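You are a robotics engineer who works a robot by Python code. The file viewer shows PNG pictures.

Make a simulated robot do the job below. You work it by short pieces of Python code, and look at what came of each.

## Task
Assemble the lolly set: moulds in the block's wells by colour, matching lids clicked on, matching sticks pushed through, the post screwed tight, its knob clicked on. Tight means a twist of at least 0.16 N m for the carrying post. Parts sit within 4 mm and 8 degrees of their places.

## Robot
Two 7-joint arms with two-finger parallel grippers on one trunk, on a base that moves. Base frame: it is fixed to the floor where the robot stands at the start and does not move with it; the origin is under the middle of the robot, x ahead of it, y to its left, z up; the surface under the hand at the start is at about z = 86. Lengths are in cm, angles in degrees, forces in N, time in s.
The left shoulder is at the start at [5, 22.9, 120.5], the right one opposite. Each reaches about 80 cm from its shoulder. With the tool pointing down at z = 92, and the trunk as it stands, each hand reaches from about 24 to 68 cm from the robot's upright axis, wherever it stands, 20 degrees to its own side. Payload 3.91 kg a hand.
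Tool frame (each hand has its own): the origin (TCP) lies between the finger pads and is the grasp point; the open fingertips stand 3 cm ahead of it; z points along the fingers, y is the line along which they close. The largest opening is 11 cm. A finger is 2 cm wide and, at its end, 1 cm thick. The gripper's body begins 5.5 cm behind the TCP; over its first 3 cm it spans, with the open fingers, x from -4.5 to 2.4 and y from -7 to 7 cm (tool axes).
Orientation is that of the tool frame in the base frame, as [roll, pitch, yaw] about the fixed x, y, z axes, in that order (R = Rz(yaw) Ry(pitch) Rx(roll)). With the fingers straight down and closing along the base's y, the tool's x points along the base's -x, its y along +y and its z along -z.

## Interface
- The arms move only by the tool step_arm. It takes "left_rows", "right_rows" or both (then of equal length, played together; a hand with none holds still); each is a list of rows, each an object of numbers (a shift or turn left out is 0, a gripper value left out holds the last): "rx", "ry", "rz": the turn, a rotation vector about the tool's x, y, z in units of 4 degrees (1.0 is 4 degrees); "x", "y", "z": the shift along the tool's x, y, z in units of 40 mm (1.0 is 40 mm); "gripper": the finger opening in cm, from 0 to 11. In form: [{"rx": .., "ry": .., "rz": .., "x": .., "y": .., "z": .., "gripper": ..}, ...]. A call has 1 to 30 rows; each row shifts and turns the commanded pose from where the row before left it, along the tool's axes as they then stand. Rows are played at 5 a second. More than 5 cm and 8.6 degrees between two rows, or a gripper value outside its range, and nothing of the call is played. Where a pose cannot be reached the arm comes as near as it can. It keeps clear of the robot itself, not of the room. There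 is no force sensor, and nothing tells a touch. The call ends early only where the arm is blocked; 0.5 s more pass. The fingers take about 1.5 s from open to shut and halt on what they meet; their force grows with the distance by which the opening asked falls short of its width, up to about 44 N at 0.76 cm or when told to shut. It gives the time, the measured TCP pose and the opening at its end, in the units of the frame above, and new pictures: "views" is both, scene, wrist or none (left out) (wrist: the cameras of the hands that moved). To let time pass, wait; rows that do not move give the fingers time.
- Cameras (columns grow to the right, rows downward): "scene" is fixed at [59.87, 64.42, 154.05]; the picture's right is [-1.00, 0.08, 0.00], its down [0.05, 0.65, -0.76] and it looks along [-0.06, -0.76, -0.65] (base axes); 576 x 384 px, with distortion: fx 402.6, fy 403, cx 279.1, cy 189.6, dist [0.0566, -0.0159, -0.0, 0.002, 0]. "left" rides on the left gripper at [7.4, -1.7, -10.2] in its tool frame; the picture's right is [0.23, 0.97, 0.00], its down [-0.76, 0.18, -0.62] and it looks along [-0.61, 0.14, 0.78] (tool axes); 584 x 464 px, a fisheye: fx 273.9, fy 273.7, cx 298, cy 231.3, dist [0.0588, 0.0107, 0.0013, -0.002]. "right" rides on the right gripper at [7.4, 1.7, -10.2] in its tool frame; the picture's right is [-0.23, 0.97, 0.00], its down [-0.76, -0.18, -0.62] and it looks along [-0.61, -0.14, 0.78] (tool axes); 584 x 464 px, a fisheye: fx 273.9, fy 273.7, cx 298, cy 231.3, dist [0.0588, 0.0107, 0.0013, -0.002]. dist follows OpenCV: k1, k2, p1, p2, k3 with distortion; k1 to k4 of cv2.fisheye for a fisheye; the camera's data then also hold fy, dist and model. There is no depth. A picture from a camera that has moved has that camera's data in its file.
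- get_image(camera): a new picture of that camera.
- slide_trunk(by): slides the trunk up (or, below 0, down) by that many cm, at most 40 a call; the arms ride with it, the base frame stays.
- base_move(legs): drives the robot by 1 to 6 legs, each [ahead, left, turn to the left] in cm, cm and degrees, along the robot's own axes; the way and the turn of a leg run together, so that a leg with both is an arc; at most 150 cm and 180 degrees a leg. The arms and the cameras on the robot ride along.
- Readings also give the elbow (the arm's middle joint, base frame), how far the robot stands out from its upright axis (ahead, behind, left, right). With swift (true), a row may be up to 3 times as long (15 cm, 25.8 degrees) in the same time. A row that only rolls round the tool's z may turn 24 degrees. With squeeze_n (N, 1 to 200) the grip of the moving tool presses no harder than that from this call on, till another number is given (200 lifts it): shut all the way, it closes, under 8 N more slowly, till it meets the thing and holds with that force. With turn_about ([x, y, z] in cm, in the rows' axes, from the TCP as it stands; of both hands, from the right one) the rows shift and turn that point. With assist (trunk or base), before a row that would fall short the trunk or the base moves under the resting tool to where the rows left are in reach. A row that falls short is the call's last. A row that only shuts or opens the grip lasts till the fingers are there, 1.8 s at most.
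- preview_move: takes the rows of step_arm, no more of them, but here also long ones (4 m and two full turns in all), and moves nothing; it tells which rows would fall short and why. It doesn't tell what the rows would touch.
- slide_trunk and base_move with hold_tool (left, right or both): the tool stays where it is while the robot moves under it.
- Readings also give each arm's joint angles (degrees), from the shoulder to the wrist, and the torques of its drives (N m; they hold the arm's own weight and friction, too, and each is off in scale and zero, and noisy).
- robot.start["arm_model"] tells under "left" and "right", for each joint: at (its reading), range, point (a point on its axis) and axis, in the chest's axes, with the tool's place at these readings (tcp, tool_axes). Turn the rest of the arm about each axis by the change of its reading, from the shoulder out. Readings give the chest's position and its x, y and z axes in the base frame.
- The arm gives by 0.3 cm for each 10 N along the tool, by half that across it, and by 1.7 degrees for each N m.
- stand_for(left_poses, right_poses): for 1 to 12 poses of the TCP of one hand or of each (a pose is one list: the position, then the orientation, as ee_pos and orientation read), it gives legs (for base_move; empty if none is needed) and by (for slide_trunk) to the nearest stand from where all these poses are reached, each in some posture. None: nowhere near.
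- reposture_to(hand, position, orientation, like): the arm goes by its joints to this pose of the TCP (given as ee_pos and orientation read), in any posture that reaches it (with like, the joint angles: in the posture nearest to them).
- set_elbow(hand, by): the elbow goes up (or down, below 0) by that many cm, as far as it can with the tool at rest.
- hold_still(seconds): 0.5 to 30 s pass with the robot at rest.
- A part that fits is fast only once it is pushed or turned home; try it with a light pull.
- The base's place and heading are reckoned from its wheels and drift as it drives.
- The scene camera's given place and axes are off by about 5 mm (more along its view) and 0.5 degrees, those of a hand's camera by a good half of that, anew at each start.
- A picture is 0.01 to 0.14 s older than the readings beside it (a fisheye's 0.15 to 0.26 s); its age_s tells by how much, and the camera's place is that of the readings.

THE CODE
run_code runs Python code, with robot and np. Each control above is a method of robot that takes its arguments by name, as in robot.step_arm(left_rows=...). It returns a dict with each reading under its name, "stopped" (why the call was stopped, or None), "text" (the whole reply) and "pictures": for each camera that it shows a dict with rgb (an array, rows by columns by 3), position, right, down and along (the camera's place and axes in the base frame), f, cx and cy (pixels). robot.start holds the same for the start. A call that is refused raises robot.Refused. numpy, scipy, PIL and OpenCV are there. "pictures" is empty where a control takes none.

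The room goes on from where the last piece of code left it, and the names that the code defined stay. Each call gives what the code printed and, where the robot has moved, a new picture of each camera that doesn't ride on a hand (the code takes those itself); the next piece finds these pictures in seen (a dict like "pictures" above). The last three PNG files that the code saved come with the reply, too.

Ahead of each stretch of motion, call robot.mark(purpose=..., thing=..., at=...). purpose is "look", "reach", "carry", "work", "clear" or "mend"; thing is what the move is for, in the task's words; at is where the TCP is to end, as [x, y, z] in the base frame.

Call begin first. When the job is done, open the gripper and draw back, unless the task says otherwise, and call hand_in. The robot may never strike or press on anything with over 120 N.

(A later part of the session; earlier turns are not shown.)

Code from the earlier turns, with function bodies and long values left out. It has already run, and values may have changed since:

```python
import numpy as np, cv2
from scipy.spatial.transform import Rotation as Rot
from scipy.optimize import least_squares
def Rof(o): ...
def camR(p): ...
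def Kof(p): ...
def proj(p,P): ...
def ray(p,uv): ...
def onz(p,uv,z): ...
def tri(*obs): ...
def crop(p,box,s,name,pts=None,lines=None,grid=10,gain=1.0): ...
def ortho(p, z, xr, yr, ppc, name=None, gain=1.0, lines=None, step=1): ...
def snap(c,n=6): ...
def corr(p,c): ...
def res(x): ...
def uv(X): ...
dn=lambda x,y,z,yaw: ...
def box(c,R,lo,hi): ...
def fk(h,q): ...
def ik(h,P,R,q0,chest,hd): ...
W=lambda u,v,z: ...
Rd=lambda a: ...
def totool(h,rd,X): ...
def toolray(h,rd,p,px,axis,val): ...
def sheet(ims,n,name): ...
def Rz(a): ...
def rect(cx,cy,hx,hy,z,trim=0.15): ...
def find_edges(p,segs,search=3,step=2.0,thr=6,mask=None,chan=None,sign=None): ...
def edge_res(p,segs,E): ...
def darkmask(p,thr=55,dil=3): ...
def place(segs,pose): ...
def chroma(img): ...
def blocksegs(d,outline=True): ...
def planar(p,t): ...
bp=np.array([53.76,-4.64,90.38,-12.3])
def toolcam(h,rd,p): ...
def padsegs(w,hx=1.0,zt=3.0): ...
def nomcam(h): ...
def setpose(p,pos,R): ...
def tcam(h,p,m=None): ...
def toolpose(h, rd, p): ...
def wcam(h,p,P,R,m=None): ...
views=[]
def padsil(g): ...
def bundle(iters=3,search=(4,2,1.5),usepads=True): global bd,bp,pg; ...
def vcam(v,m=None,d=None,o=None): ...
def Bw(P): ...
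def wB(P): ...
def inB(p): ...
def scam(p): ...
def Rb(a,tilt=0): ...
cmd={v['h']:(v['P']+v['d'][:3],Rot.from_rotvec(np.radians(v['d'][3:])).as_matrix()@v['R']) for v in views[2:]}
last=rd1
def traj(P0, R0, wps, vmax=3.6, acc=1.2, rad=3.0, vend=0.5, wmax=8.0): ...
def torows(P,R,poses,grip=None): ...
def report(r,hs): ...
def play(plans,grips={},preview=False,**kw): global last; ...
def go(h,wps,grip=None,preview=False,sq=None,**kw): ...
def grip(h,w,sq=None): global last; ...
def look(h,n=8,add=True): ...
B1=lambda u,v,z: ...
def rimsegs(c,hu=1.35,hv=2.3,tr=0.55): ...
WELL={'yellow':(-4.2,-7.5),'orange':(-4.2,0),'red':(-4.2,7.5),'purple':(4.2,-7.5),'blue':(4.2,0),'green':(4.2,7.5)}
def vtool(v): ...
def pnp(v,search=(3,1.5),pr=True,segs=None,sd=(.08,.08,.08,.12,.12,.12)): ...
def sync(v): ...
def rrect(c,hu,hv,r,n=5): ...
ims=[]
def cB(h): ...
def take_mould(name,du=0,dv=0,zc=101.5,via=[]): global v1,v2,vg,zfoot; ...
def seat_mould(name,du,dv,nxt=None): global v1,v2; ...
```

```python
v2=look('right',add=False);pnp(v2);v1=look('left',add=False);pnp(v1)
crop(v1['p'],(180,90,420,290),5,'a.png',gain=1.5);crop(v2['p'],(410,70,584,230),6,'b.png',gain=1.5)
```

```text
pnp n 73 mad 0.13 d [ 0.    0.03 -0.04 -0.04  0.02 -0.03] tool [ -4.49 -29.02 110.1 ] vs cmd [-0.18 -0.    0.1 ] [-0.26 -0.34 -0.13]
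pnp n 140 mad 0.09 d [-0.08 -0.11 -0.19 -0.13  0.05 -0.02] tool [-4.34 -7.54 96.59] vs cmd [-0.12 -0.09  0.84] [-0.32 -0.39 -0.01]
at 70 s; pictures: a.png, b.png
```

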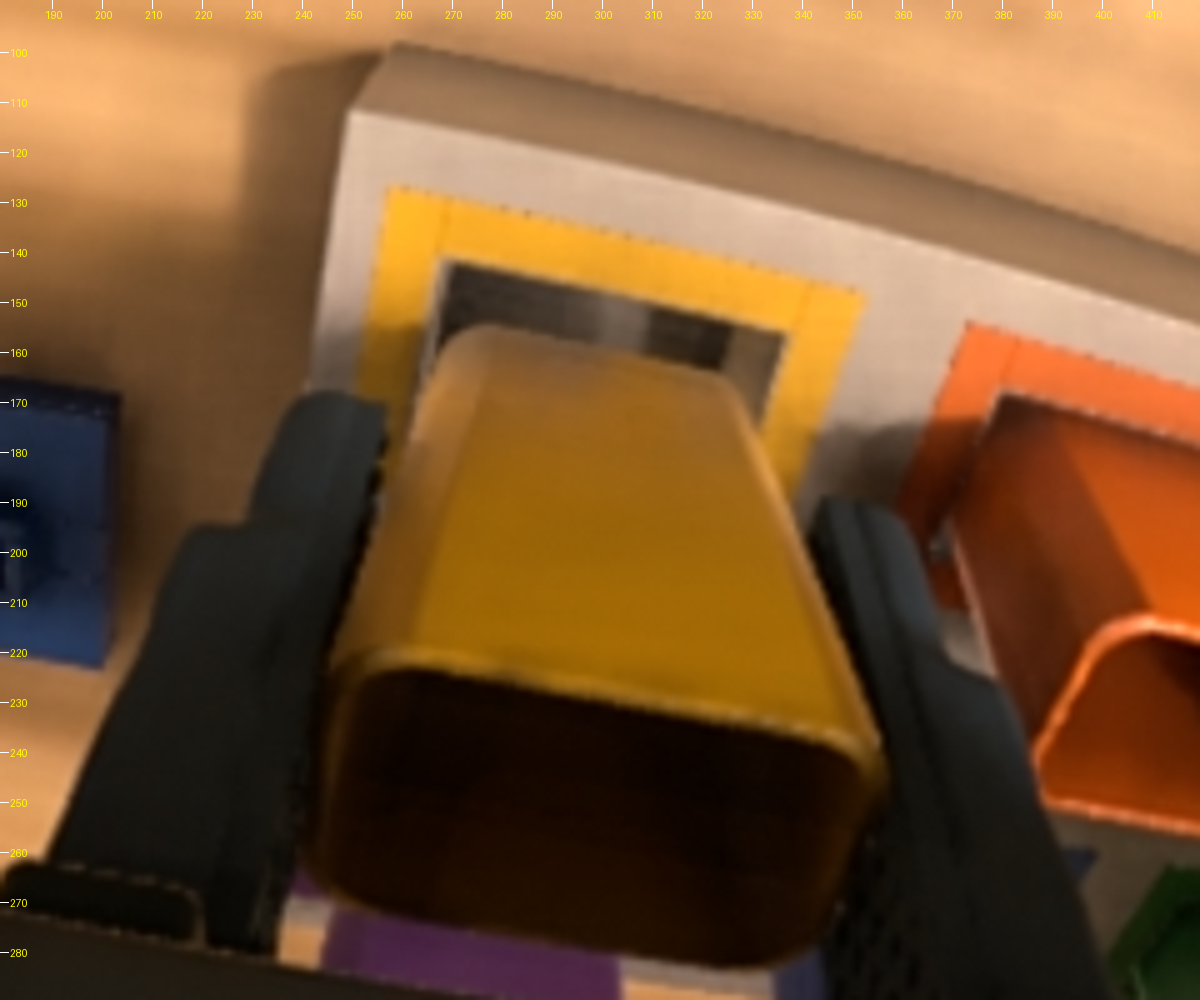

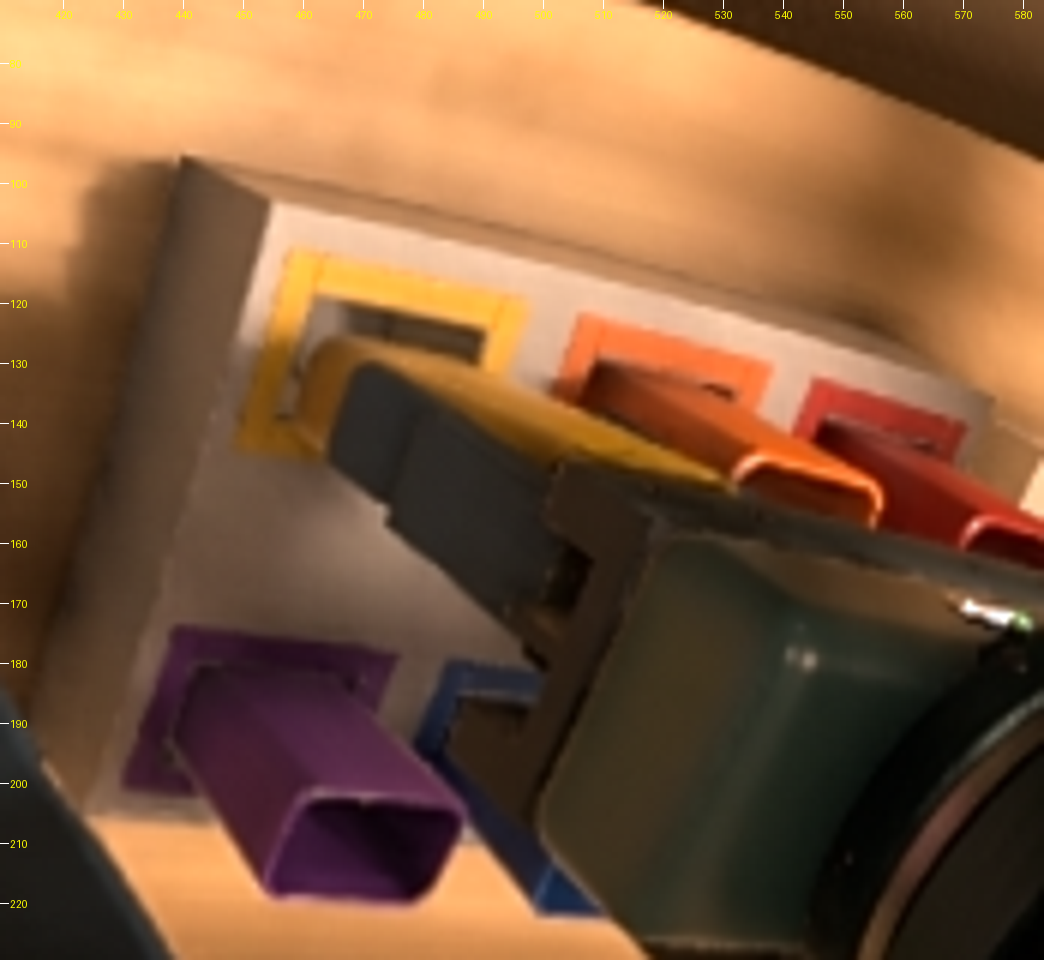

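```python
m=cB('left')
robot.mark(purpose='mend',thing='yellow mould',at=B1(m[0]-0.5,m[1],97.6).round(1).tolist())
go('left',[(B1(m[0]-0.1,m[1],97.0),None),(B1(m[0]-0.5,m[1],97.6),None)],vmax=1.0,acc=0.5,rad=0.4)
v2=look('right',add=False);pnp(v2);v1=look('left',add=False);P,R=pnp(v1)
def mouldsegs(x,g):
    # x: rim centre + rotvec(deg); g: top hu,hv, foot hu,hv, length
    Rm=Rot.from_rotvec(np.radians(x[3:6])).as_matrix();a,b,c,d,L=g
    S=rect(0,0,a,b,0,0.65)+rect(0,0,c,d,-L,0.6)
    return np.array(S,float)@Rm.T+x[:3]
g0=np.array([1.35,2.29,1.1,1.97,8.1]);x=np.array([P[0]+0.3,P[1],P[2]+1.45,0,-4,0])
A1=inB(vcam(v1));A2=inB(vcam(v2))
crop(A1,(200,110,400,300),5,'a.png',gain=1.8,lines=mouldsegs(x,g0));crop(A2,(430,90,584,200),7,'b.png',gain=1.8,lines=mouldsegs(x,g0))
```

```text
t=71.3 left B [-4.65 -7.4  97.62] err [0.07 0.05 0.02] [ 0.   0.1 -0. ] w 4.53 q [92, 6, -98, 100, -90, 82, -89] tq [13.26, 0.4, 6.42, -0.29, 0.1, 0.06, -0.02] chest z 120.35 
pnp n 75 mad 0.13 d [ 0.01 -0.   -0.04 -0.03  0.02 -0.01] tool [ -4.37 -29.13 110.07] vs cmd [-0.07 -0.11  0.07] [-0.14 -0.22 -0.1 ]
pnp n 136 mad 0.1 d [ 0.15 -0.04 -0.36 -0.06  0.06  0.08] tool [-4.51 -7.46 97.32] vs cmd [ 0.21 -0.01 -0.28] [-0.03  0.14  0.01]
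at 71 s; pictures: scene, a.png, b.png
```

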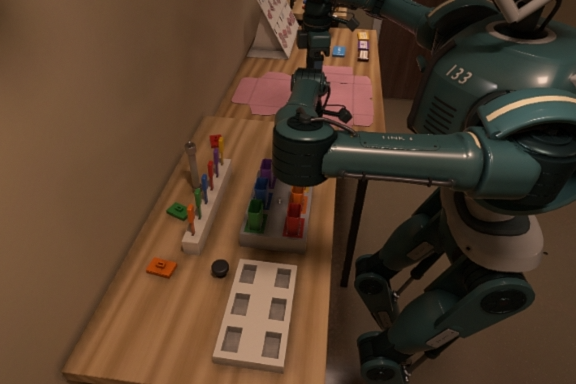

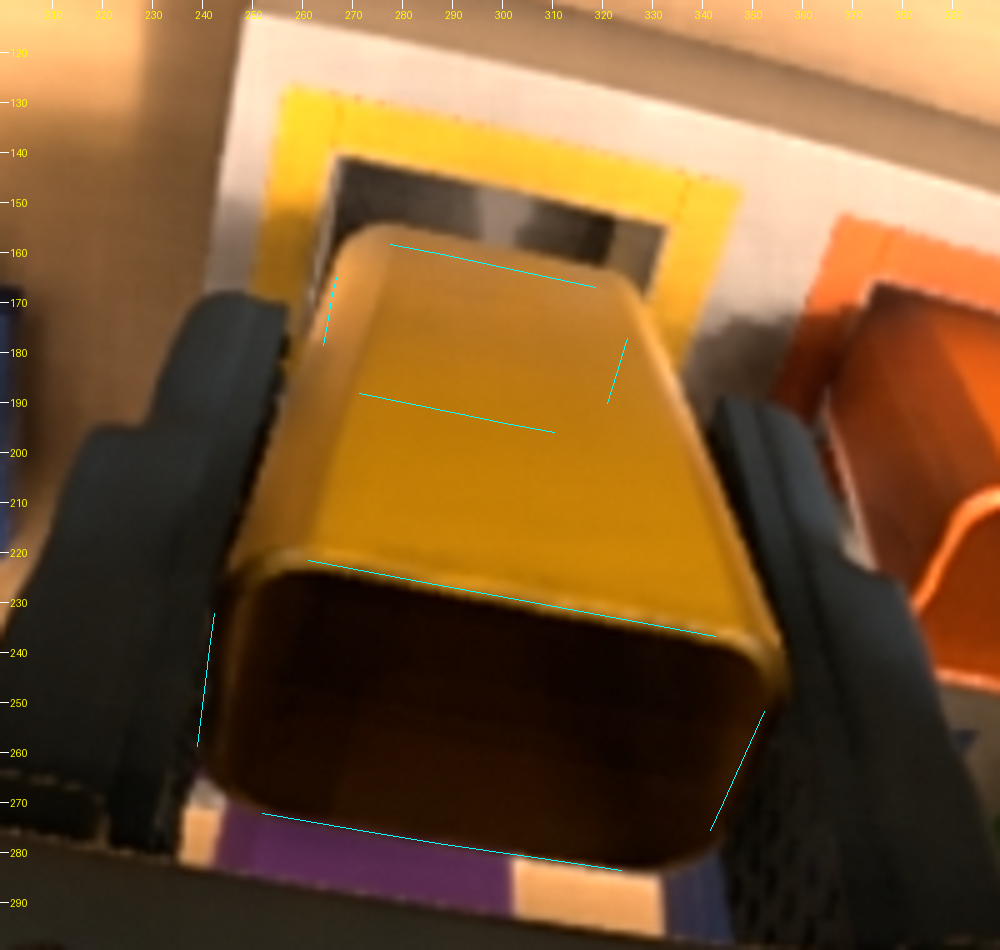

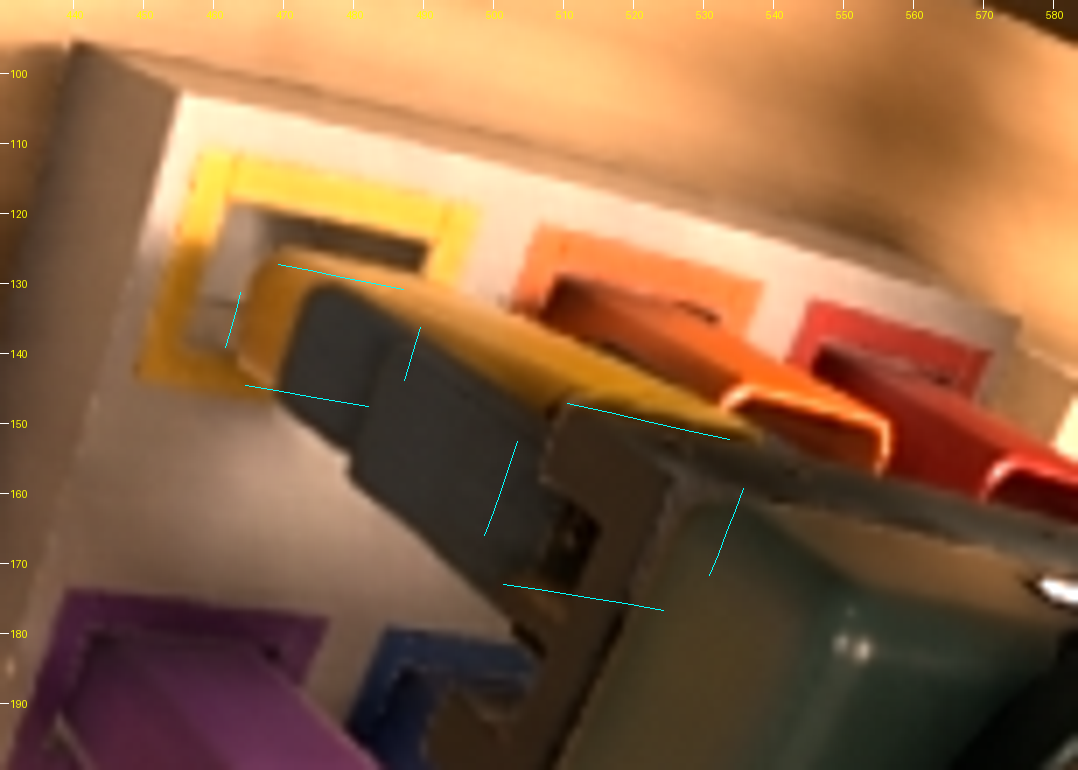

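```python
def fit_model(vs,mk,x0,sd,sel=None,search=(3,1.5,1.2),thr=6,step=1.5,pr=True,w=0.3):
    x=np.array(x0,float);x0=x.copy();sd=np.array(sd,float)
    sub=lambda S,i:np.array(S)[sel[i]] if sel and sel[i] is not None else np.array(S)
    for sr in search:
        Es=[find_edges(q,sub(mk(x),i),sr,mask=m,thr=thr,step=step) for i,(q,m) in enumerate(vs)]
        s=least_squares(lambda y:np.concatenate([edge_res(q,sub(mk(y),i),E)/w for i,((q,m),E) in enumerate(zip(vs,Es))]+[(y-x0)/sd]),x,loss='cauchy');x=s.x
    if pr: print('fit',x.round(2),[len(E) for E in Es],[np.median(abs(edge_res(q,sub(mk(x),i),E))).round(2) for i,((q,m),E) in enumerate(zip(vs,Es)) if len(E)])
    return x
mk=lambda y:mouldsegs(y,np.r_[1.35,2.29,y[6],1.97,y[7]])
x=fit_model([(A1,None),(A2,None)],mk,np.r_[P[0]+.3,P[1],P[2]+1.45,0,-3,0,1.1,8.1],[.3,.2,.3,1,3,1,.05,.15],sel=[[0,1,2,3,4],[4,6]],thr=4)
Rm=Rot.from_rotvec(np.radians(x[3:6])).as_matrix();foot=x[:3]+Rm@[0,0,-x[7]];print('foot',foot.round(2))
sheet([ortho(q,foot[2],(-6.7,-1.7),(-10.7,-4.3),80,'im',gain=1.6,lines=[rrect(foot,1.1,1.97,0.55),rrect((-4.2,-7.5,0),1.3,2.225,.01)]) for q in(A1,A2)],2,'a.png')
crop(A1,(200,110,400,300),4,'b.png',gain=1.8,lines=mk(x))
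```

```text
fit [-4.19 -7.44 98.79  0.72 -2.65  0.55  1.24  8.07] [161, 20] [np.float64(0.12), np.float64(0.19)]
foot [-3.82 -7.33 90.73]
at 71 s; pictures: a.png, b.png
```

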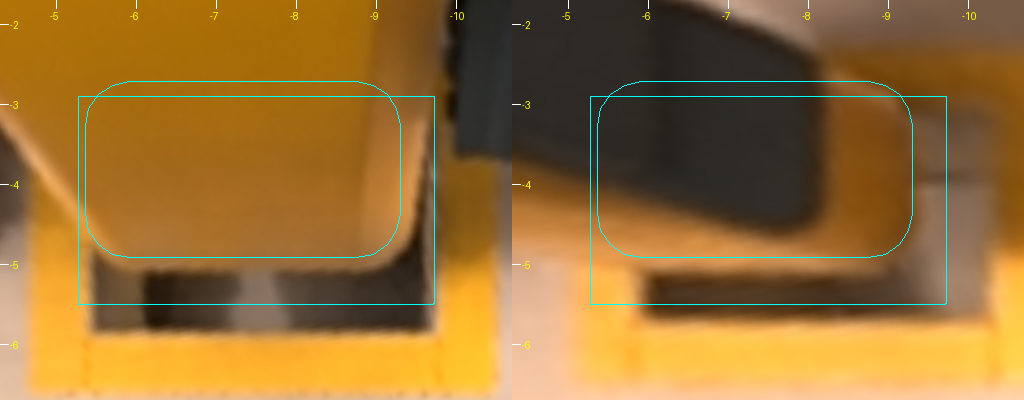

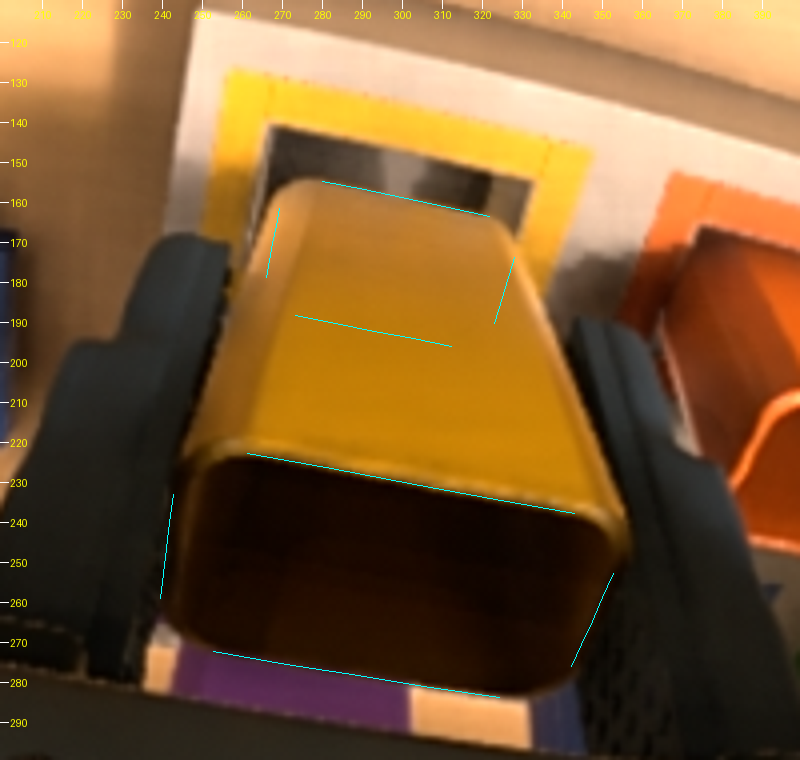

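```python
def corrpose(h,pt,d,rv=(0,0,0)):
    # new command: rotate by rv (deg, block axes) about pt (block frame), then shift by d
    P,R=cmd[h];Rw=Rot.from_rotvec(np.radians(Rz(bp[3])@np.array(rv,float))).as_matrix();c=B1(*pt)
    return c+Rw@(P-c)+Rz(bp[3])@np.array(d,float),Rw@R
Pp,Rp=vtool(v1);footT=Rp.T@(np.array([-3.95,-7.4,90.73])-Pp)
robot.mark(purpose='mend',thing='yellow mould',at=B1(-4.5,-7.5,93.6).round(1).tolist())
go('left',[corrpose('left',(-3.95,-7.4,90.73),(-0.27,-0.1,-0.35),(0,1.7,0))],vmax=0.5,acc=0.3,vend=0.15)
v2=look('right',add=False);pnp(v2);v1=look('left',add=False);P,R=pnp(v1);foot=P+R@footT;print('foot',foot.round(2))
sheet([ortho(inB(vcam(v)),foot[2],(-6.7,-1.7),(-10.7,-4.3),80,'im',gain=1.6,lines=[rrect(foot,1.125,2.05,0.55),rrect((-4.2,-7.5,0),1.3,2.225,.01)]) for v in(v1,v2)],2,'a.png')
```

```text
t=72.0 left B [-4.73 -7.51 97.3 ] err [0.06 0.04 0.03] [-0.  -0.3 -0.1] w 4.53 q [91, 6, -98, 99, -89, 82, -90] tq [12.62, 0.47, 6.44, -0.04, 0.11, 0.03, -0.01] chest z 120.36 
pnp n 70 mad 0.15 d [ 0.03  0.03 -0.06 -0.05  0.   -0.01] tool [ -4.36 -29.09 110.03] vs cmd [-0.05 -0.06  0.03] [-0.16 -0.24 -0.09]
pnp n 132 mad 0.1 d [ 0.05 -0.12 -0.07 -0.06  0.02  0.04] tool [-4.76 -7.63 97.3 ] vs cmd [ 0.03 -0.08  0.03] [-0.12 -0.24 -0.02]
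foot [-4.34 -7.58 90.7 ]
at 72 s; pictures: scene, a.png
```

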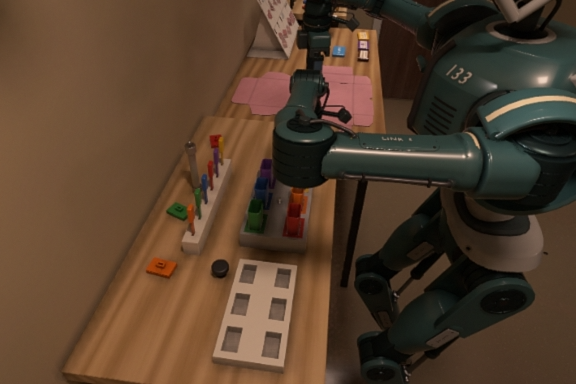

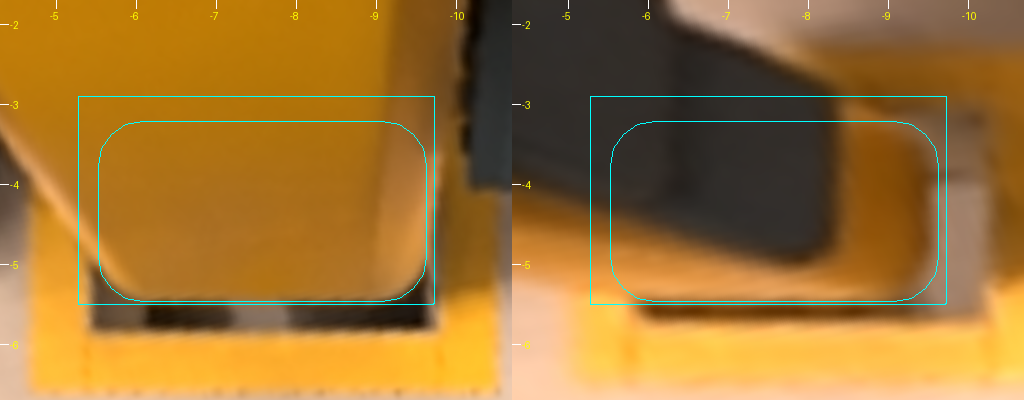

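```python
P0,R0_=cmd['left']
go('left',[(P0+Rz(bp[3])@[0.07,0.05,-1.3],None)],vmax=0.4,acc=0.2,vend=0.2)
v1=look('left',add=False);P,R=pnp(v1);foot=P+R@footT;print('foot',foot.round(2))
tq=last['left_joint torques']
if tq[2]>5.2 and foot[2]<89.7:
    P0,R0_=cmd['left']
    go('left',[(P0+[0,0,-(foot[2]-86.8)],None)],vmax=0.9,acc=0.4,vend=0.2)
    v1=look('left',add=False);P,R=pnp(v1);foot=P+R@footT;print('foot',foot.round(2))
crop(v1['p'],(180,110,420,310),4,'a.png',gain=1.5)
```

```text
t=73.3 left B [-4.73 -7.34 96.41] err [-0.01  0.16  0.44] [-0.2 -0.4 -0. ] w 4.53 q [90, 6, -99, 98, -90, 81, -90] tq [9.1, -1.48, 3.29, -0.12, 0.07, -0.29, -0.04] chest z 120.41 
pnp n 129 mad 0.1 d [-0.08 -0.11 -0.13 -0.03  0.03 -0.04] tool [-4.77 -7.49 96.34] vs cmd [-0.06  0.01  0.37] [-0.24 -0.31 -0.04]
foot [-4.35 -7.45 89.74]
at 73 s; pictures: scene, a.png
```

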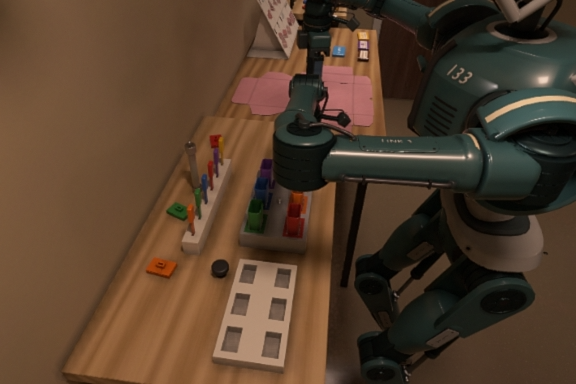

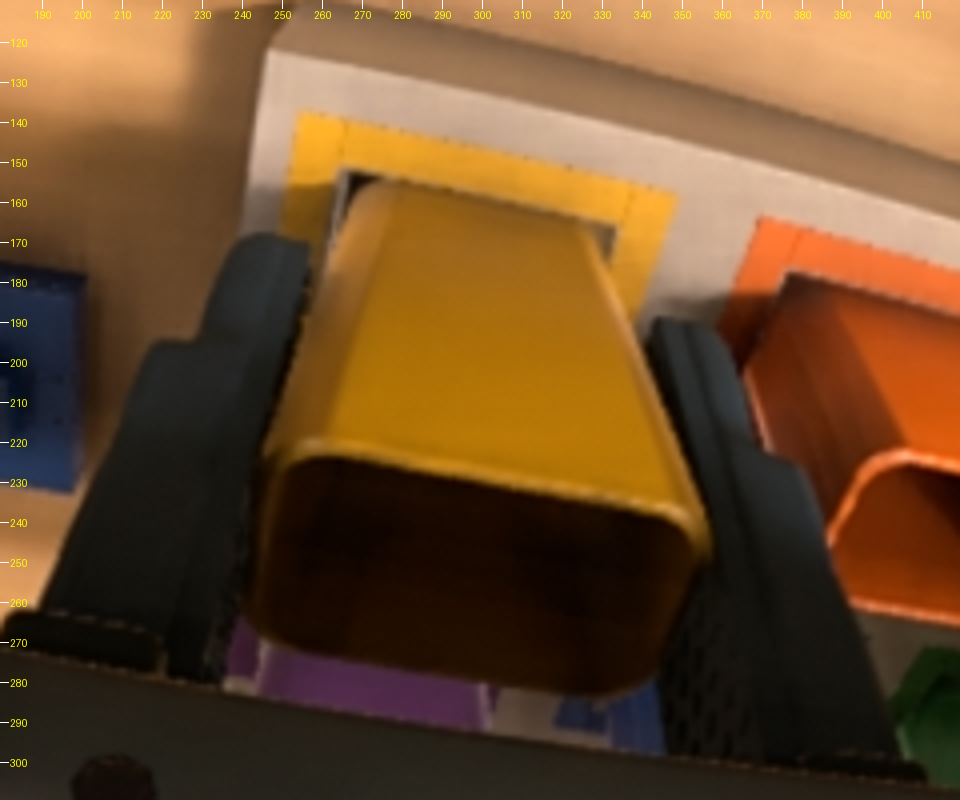

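```python
P0,R0_=cmd['left'];Bv=lambda *d:Rz(bp[3])@np.array(d,float)
go('left',[(P0+Bv(0.05,0,0.55),None),(P0+Bv(0.16,-0.03,0.6),None)],vmax=0.4,acc=0.3,vend=0.2,rad=0.1)
v2=look('right',add=False);pnp(v2);v1=look('left',add=False);P,R=pnp(v1);foot=P+R@footT;print('foot',foot.round(2))
sheet([ortho(inB(vcam(v)),foot[2]+.15,(-6.7,-1.7),(-10.7,-4.3),80,'im',gain=1.6,lines=[rrect(foot,1.125,2.05,0.55),rrect((-4.2,-7.5,0),1.3,2.225,.01)]) for v in(v1,v2)],2,'a.png')
```

```text
t=74.2 left B [-4.56 -7.54 96.52] err [-0.   -0.01 -0.05] [-0.1 -0.2 -0. ] w 4.53 q [90, 6, -99, 98, -90, 81, -90] tq [13.48, 0.41, 6.26, -0.05, 0.02, 0.0, 0.0] chest z 120.38 
pnp n 70 mad 0.13 d [ 0.01 -0.01 -0.06 -0.06  0.01 -0.  ] tool [ -4.37 -29.14 110.04] vs cmd [-0.06 -0.12  0.04] [-0.17 -0.23 -0.1 ]
pnp n 131 mad 0.1 d [-0.01 -0.04 -0.18 -0.02  0.02  0.04] tool [-4.56 -7.61 96.4 ] vs cmd [-0.01 -0.08 -0.17] [-0.13 -0.15 -0.01]
foot [-4.16 -7.55 89.8 ]
at 74 s; pictures: scene, a.png
```

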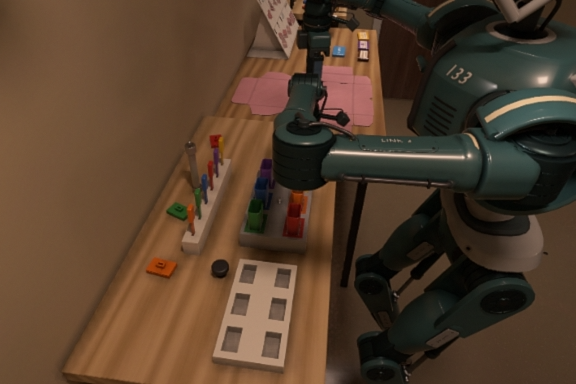

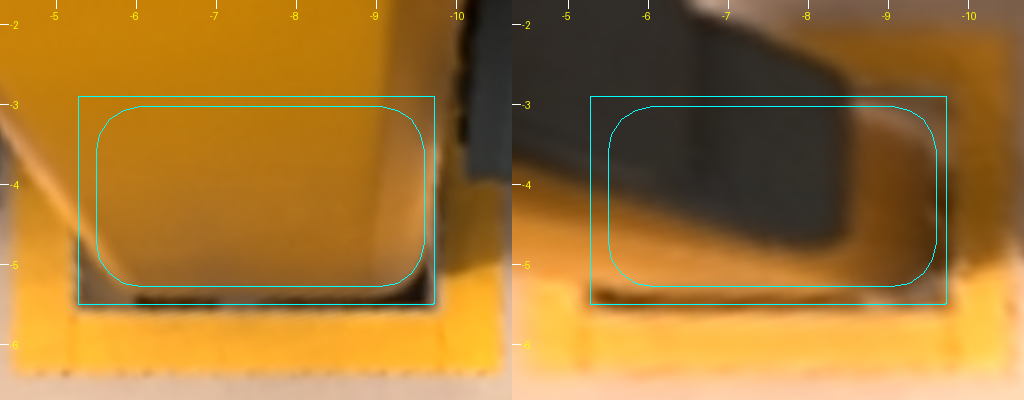

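```python
P0,R0_=cmd['left']
go('left',[(P0+Bv(0.0,0.07,-0.9),None)],vmax=0.4,acc=0.2,vend=0.2)
v1=look('left',add=False);P,R=pnp(v1);foot=P+R@footT;print('foot',foot.round(2))
tq=last['left_joint torques']
if tq[2]>5.0 and foot[2]<89.4:
    P0,R0_=cmd['left']
    go('left',[(P0+[0,0,-(foot[2]-86.65)],None)],vmax=0.9,acc=0.4,vend=0.2)
    v1=look('left',add=False);P,R=pnp(v1);foot=P+R@footT;print('foot',foot.round(2))
crop(v1['p'],(180,110,420,310),4,'a.png',gain=1.5)
```

```text
t=75.3 left B [-4.49 -7.52 95.74] err [ 0.06 -0.06  0.07] [-0.1 -0.2 -0. ] w 4.53 q [89, 6, -100, 98, -90, 80, -91] tq [12.82, -0.03, 6.18, 0.11, 0.0, -0.05, -0.02] chest z 120.39 
pnp n 134 mad 0.1 d [ 0.04  0.01 -0.02 -0.05  0.02 -0.  ] tool [-4.55 -7.45 95.66] vs cmd [ 0.01  0.01 -0.01] [-0.1  -0.18  0.  ]
foot [-4.14 -7.39 89.06]
t=76.5 left B [-4.6  -7.62 93.33] err [-0.04 -0.16  0.07] [-0.1 -0.2  0.1] w 4.53 q [87, 6, -102, 97, -93, 78, -91] tq [10.43, -0.7, 4.81, 1.13, 0.49, -0.15, 0.06] chest z 120.39 
pnp n 166 mad 0.14 d [ 0.27  0.02 -0.26  1.11  1.48  0.24] tool [-4.29 -7.54 93.13] vs cmd [ 0.27 -0.08 -0.13] [0.68 1.46 0.3 ]
foot [-4.07 -7.39 86.52]
at 77 s; pictures: scene, a.png
```

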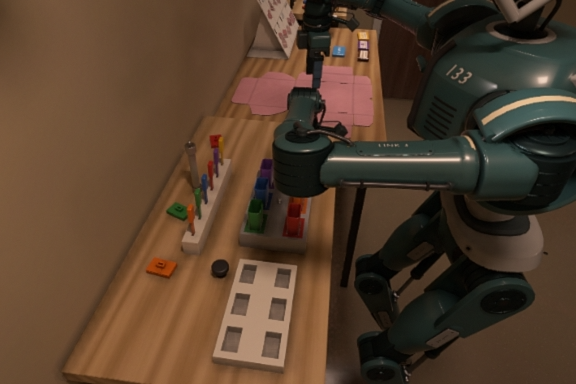

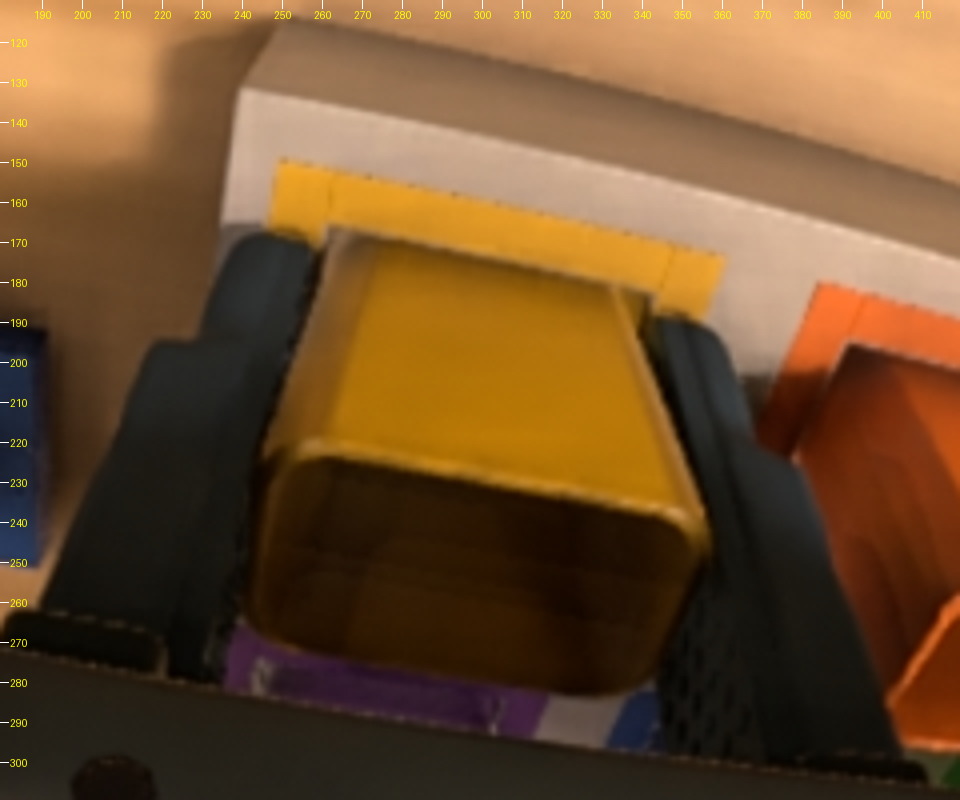

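```python
robot.mark(purpose='clear',thing='yellow mould',at=B1(-4.5,-7.5,102).round(1).tolist())
grip('left',5.7)
def fit_rect(vs,c0,dims,freedims=False,search=(3,1.5,1.2),thr=8,trim=0.3,freez=True,pr=True):
    mk=lambda x:place(rect(0,0,x[4],x[5],0,trim),x[:4])
    return fit_model(vs,mk,np.r_[c0,dims],[1,1,.5 if freez else .002,5]+[.3 if freedims else .002]*2,search=search,thr=thr,pr=pr)
BV=lambda v:(inB(vcam(v)),v['mask'])
ims=[]
for c in[(-4.3,-33.6),(2.8,-36.7),(2.3,-16.6),(23,-27.5)]:
    for i in(3,5,2):
        ims.append(ortho(BV(views[i])[0],86.85,(c[0]-4,c[0]+4),(c[1]-4,c[1]+4),38,'im',gain=1.3))
sheet(ims,3,'a.png')
```

```text
t=77.3 left B [-4.65 -7.53 93.23] err [-0.1  -0.07 -0.03] [-0.2  0.2  0.1] w 5.69 q [87, 6, -102, 96, -92, 78, -91] tq [12.5, 0.11, 5.99, 0.37, 0.01, -0.08, 0.02] chest z 120.38
at 77 s; pictures: scene, a.png
```

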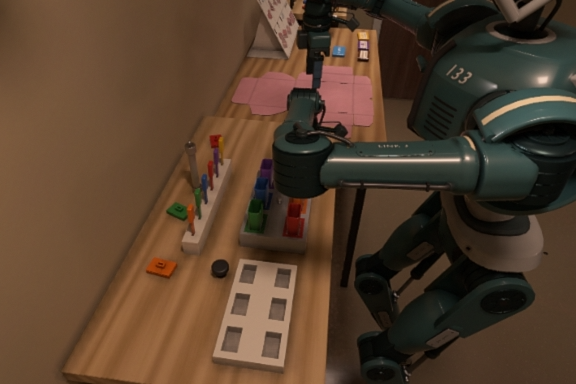

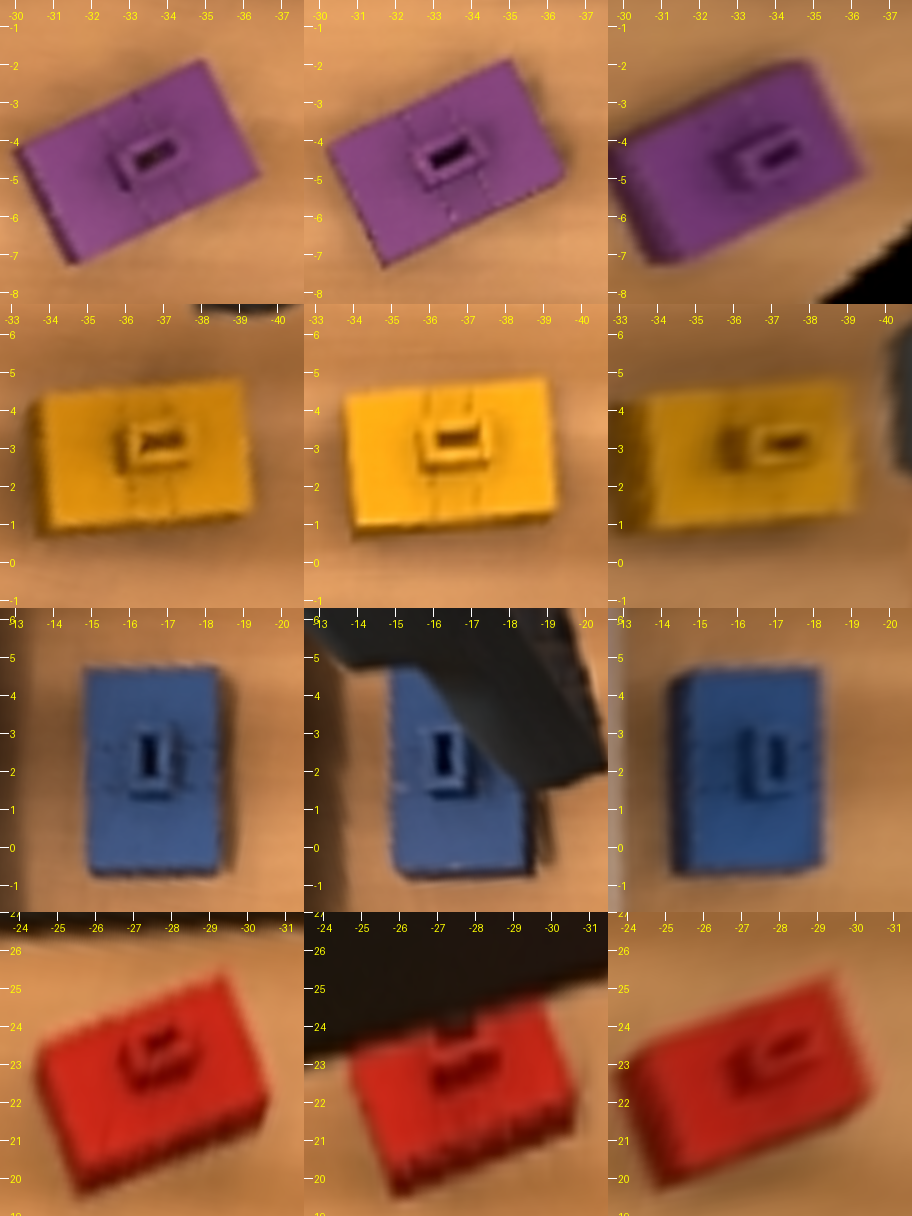

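```python
LID={}
for n,c,ii in[('purple',(-4.55,-33.4,86.78,25),(3,5)),('yellow',(2.9,-36.55,86.78,4),(3,5)),('blue',(2.05,-16.55,86.78,-90),(3,2)),('red',(22.7,-27.5,86.78,20),(3,2))]:
    LID[n]=fit_rect([BV(views[i]) for i in ii],c,(1.72,2.65),freez=False,search=(1.5,1.2))
def settle(poses,n=2): return poses+[poses[-1]]*n
def go(h,wps,grip=None,preview=False,sq=None,hold=2,**kw):
    return play({h:settle(traj(*cmd[h],wps,**kw),hold)},{h:grip},preview,**({} if sq is None else dict(squeeze_n=sq)))
m=cB('left');L=LID['purple']
pl={'left':settle(traj(*cmd['left'],[(B1(m[0]+.15,m[1],102),None),(B1(0,26,108),Rb(-20))],rad=2.5)),
    'right':settle(traj(*cmd['right'],[(B1(L[0],L[1],97),Rb(L[3])),(B1(L[0],L[1],92.5),None)],vmax=1.6))}
play(dict(pl),{'right':6.6},preview=True)
robot.mark(purpose='reach',thing='purple lid',at=B1(L[0],L[1],89.1).round(1).tolist())
play(pl,{'right':6.6})
vl=look('left');vr=look('right')
crop(vl['p'],(0,0,584,464),2,'a.png',grid=50);crop(vr['p'],(0,0,584,464),2,'b.png',grid=50)
```

```text
fit [ -4.52 -33.39  86.78  25.66   1.8    2.65] [76, 86] [np.float64(0.15), np.float64(0.14)]
fit [  2.92 -36.57  86.78   4.75   1.76   2.65] [66, 75] [np.float64(0.1), np.float64(0.11)]
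fit [  2.13 -16.56  86.78 -89.23   1.74   2.64] [77, 55] [np.float64(0.08), np.float64(0.18)]
fit [ 22.88 -27.57  86.78  20.36   1.72   2.65] [51, 38] [np.float64(0.12), np.float64(0.22)]
18 every row is in reach
t=81.0 left B [-1.0000e-02  2.6080e+01  1.0781e+02] err [-0.01  0.08 -0.19] [ 0.2 -0.2  0.1] w 5.69 q [101, 62, -92, 111, -83, 96, -153] tq [10.12, -1.94, 6.02, -0.78, 0.0, 0.01, 0.01] chest z 120.44 
t=81.0 right B [ -4.58 -33.36  92.46] err [-0.07  0.02 -0.04] [ 0.   0.1 -0.1] w 6.6 q [64, 74, -80, 122, -104, 82, -155] tq [6.74, 4.4, 6.47, 0.31, 0.02, 0.15, -0.06] chest z 120.44
at 81 s; pictures: scene, a.png, b.png
```

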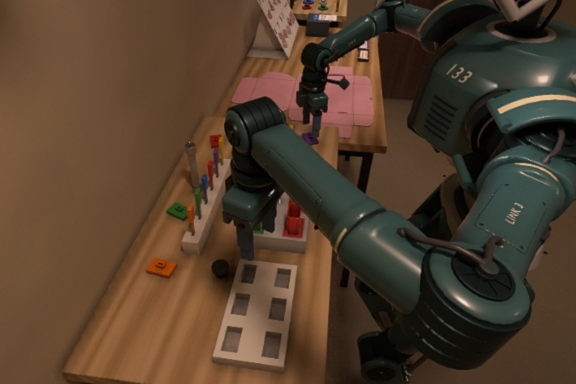

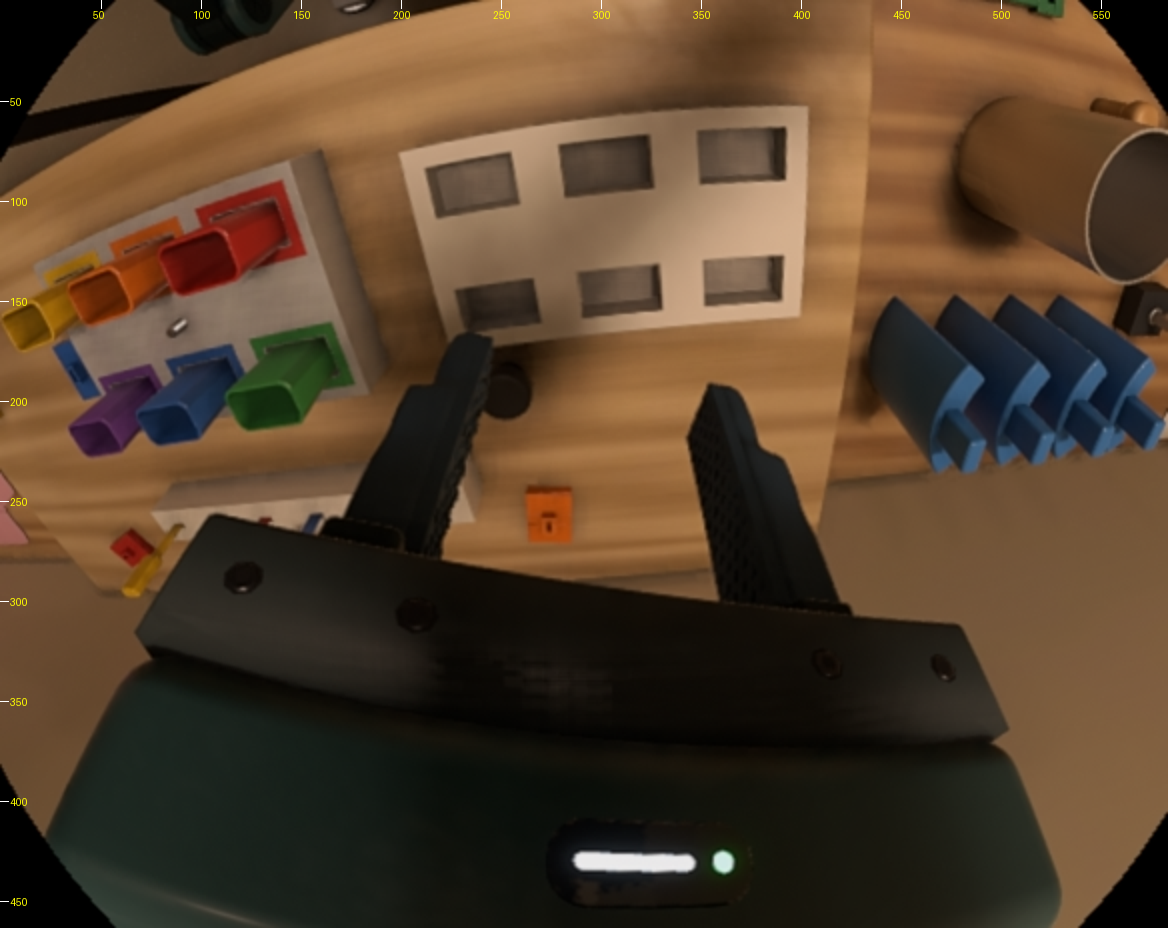

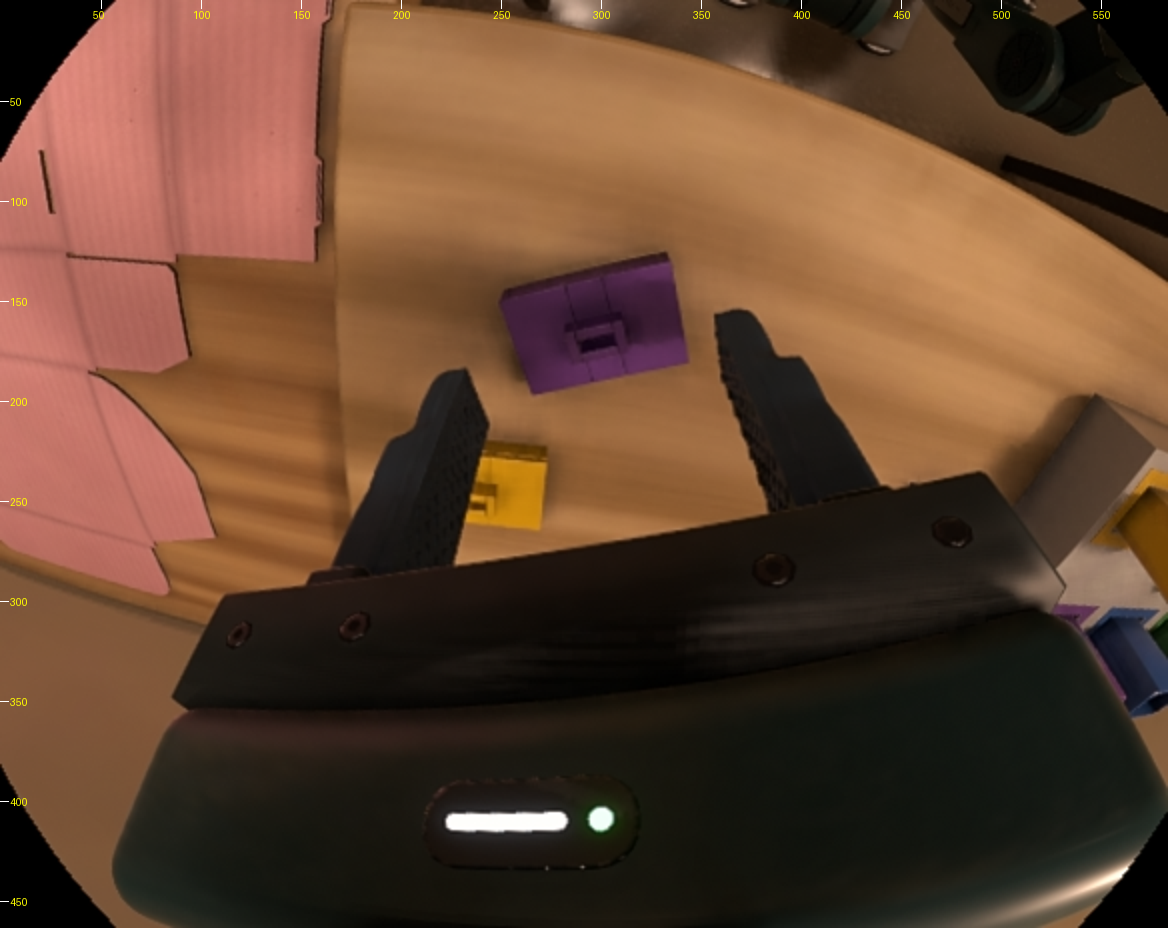

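```python
def hullmask(q,P,shape,dil=2):
    u=proj(q,P);m=np.zeros(shape[:2],np.uint8);cv2.fillConvexPoly(m,cv2.convexHull(np.round(u).astype(np.int32)),1)
    return cv2.dilate(m,np.ones((2*dil+1,2*dil+1)))>0
STATE={n:0 for n in WELL}  # 1 mould, 2 lid, 3 stick
def occ(v,state,extra=None):
    q=inB(vcam(v));m=darkmask(v['p'])
    for n,s_ in state.items():
        w=WELL[n]
        if s_>=1: m|=hullmask(q,np.r_[rrect((*w,89.9),1.25,2.15,.5),rrect((*w,94.95),1.4,2.35,.5)],m.shape)
        if s_>=2: m|=hullmask(q,np.r_[rrect((*w,94.3),1.8,2.7,.01),rrect((*w,95.3),1.8,2.7,.01)],m.shape)
        if s_>=3: m|=hullmask(q,np.r_[rrect((*w,95),.5,1,.01),rrect((*w,101),.5,1,.01)],m.shape)
    for P in extra or []: m|=hullmask(q,P,m.shape,3)
    return m
order=['orange','purple','blue','red','green','yellow']
print(len(views))
for k,v in enumerate(views):
    v['sd']=np.array([.06,.06,.06,.1,.1,.1])
    if k in(2,3): v['sd']=np.array([.1,.1,.06,.1,.1,.15])
    if 4<=k<len(views)-2: v['sd']=np.array([.08,.08,.25,.12,.12,.12])
    if k>=6:
        P=wB(v['P'])[0];held=abs(P[1])<9 and v['h']=='left'
        n=sum(1 for u_ in views[6:k+1] if abs(wB(u_['P'])[0][1])<9)
        stt={o:1 for o in order[:n-(1 if held and k<len(views)-2 else 0)]}
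        ex=[np.r_[rrect((P[0],P[1],P[2]-9),1.3,2.2,.5),rrect((P[0],P[1],P[2]-.8),1.5,2.4,.5)]] if held else None
        v['mask']=occ(v,stt,ex);print(k,v['h'],P.round(1),len(stt),held)
STATE={n:1 for n in WELL}
```

```text
20
6 left [-4.3 -0.  99.7] 0 True
7 left [-4.1 -0.1 95.9] 1 True
8 left [-3.5 26.8 98.5] 2 False
9 left [ 4.3 -7.6 99.8] 2 True
10 left [ 3.8 20.1 98.6] 3 False
11 left [ 4.4  0.  99.8] 3 True
12 left [ 3.4 27.3 98.5] 4 False
13 left [-4.1  7.6 99.8] 4 True
14 left [-3.4 34.2 98.4] 5 False
15 left [ 4.3  7.5 99.9] 5 True
16 left [ 3.6 34.  98.7] 6 False
17 left [-4.2 -7.5 99.9] 6 True
18 left [-1.000e-01  2.610e+01  1.079e+02] 6 False
19 right [ -4.5 -33.3  92.5] 6 False
at 81 s; pictures: none, as the robot has not moved
```

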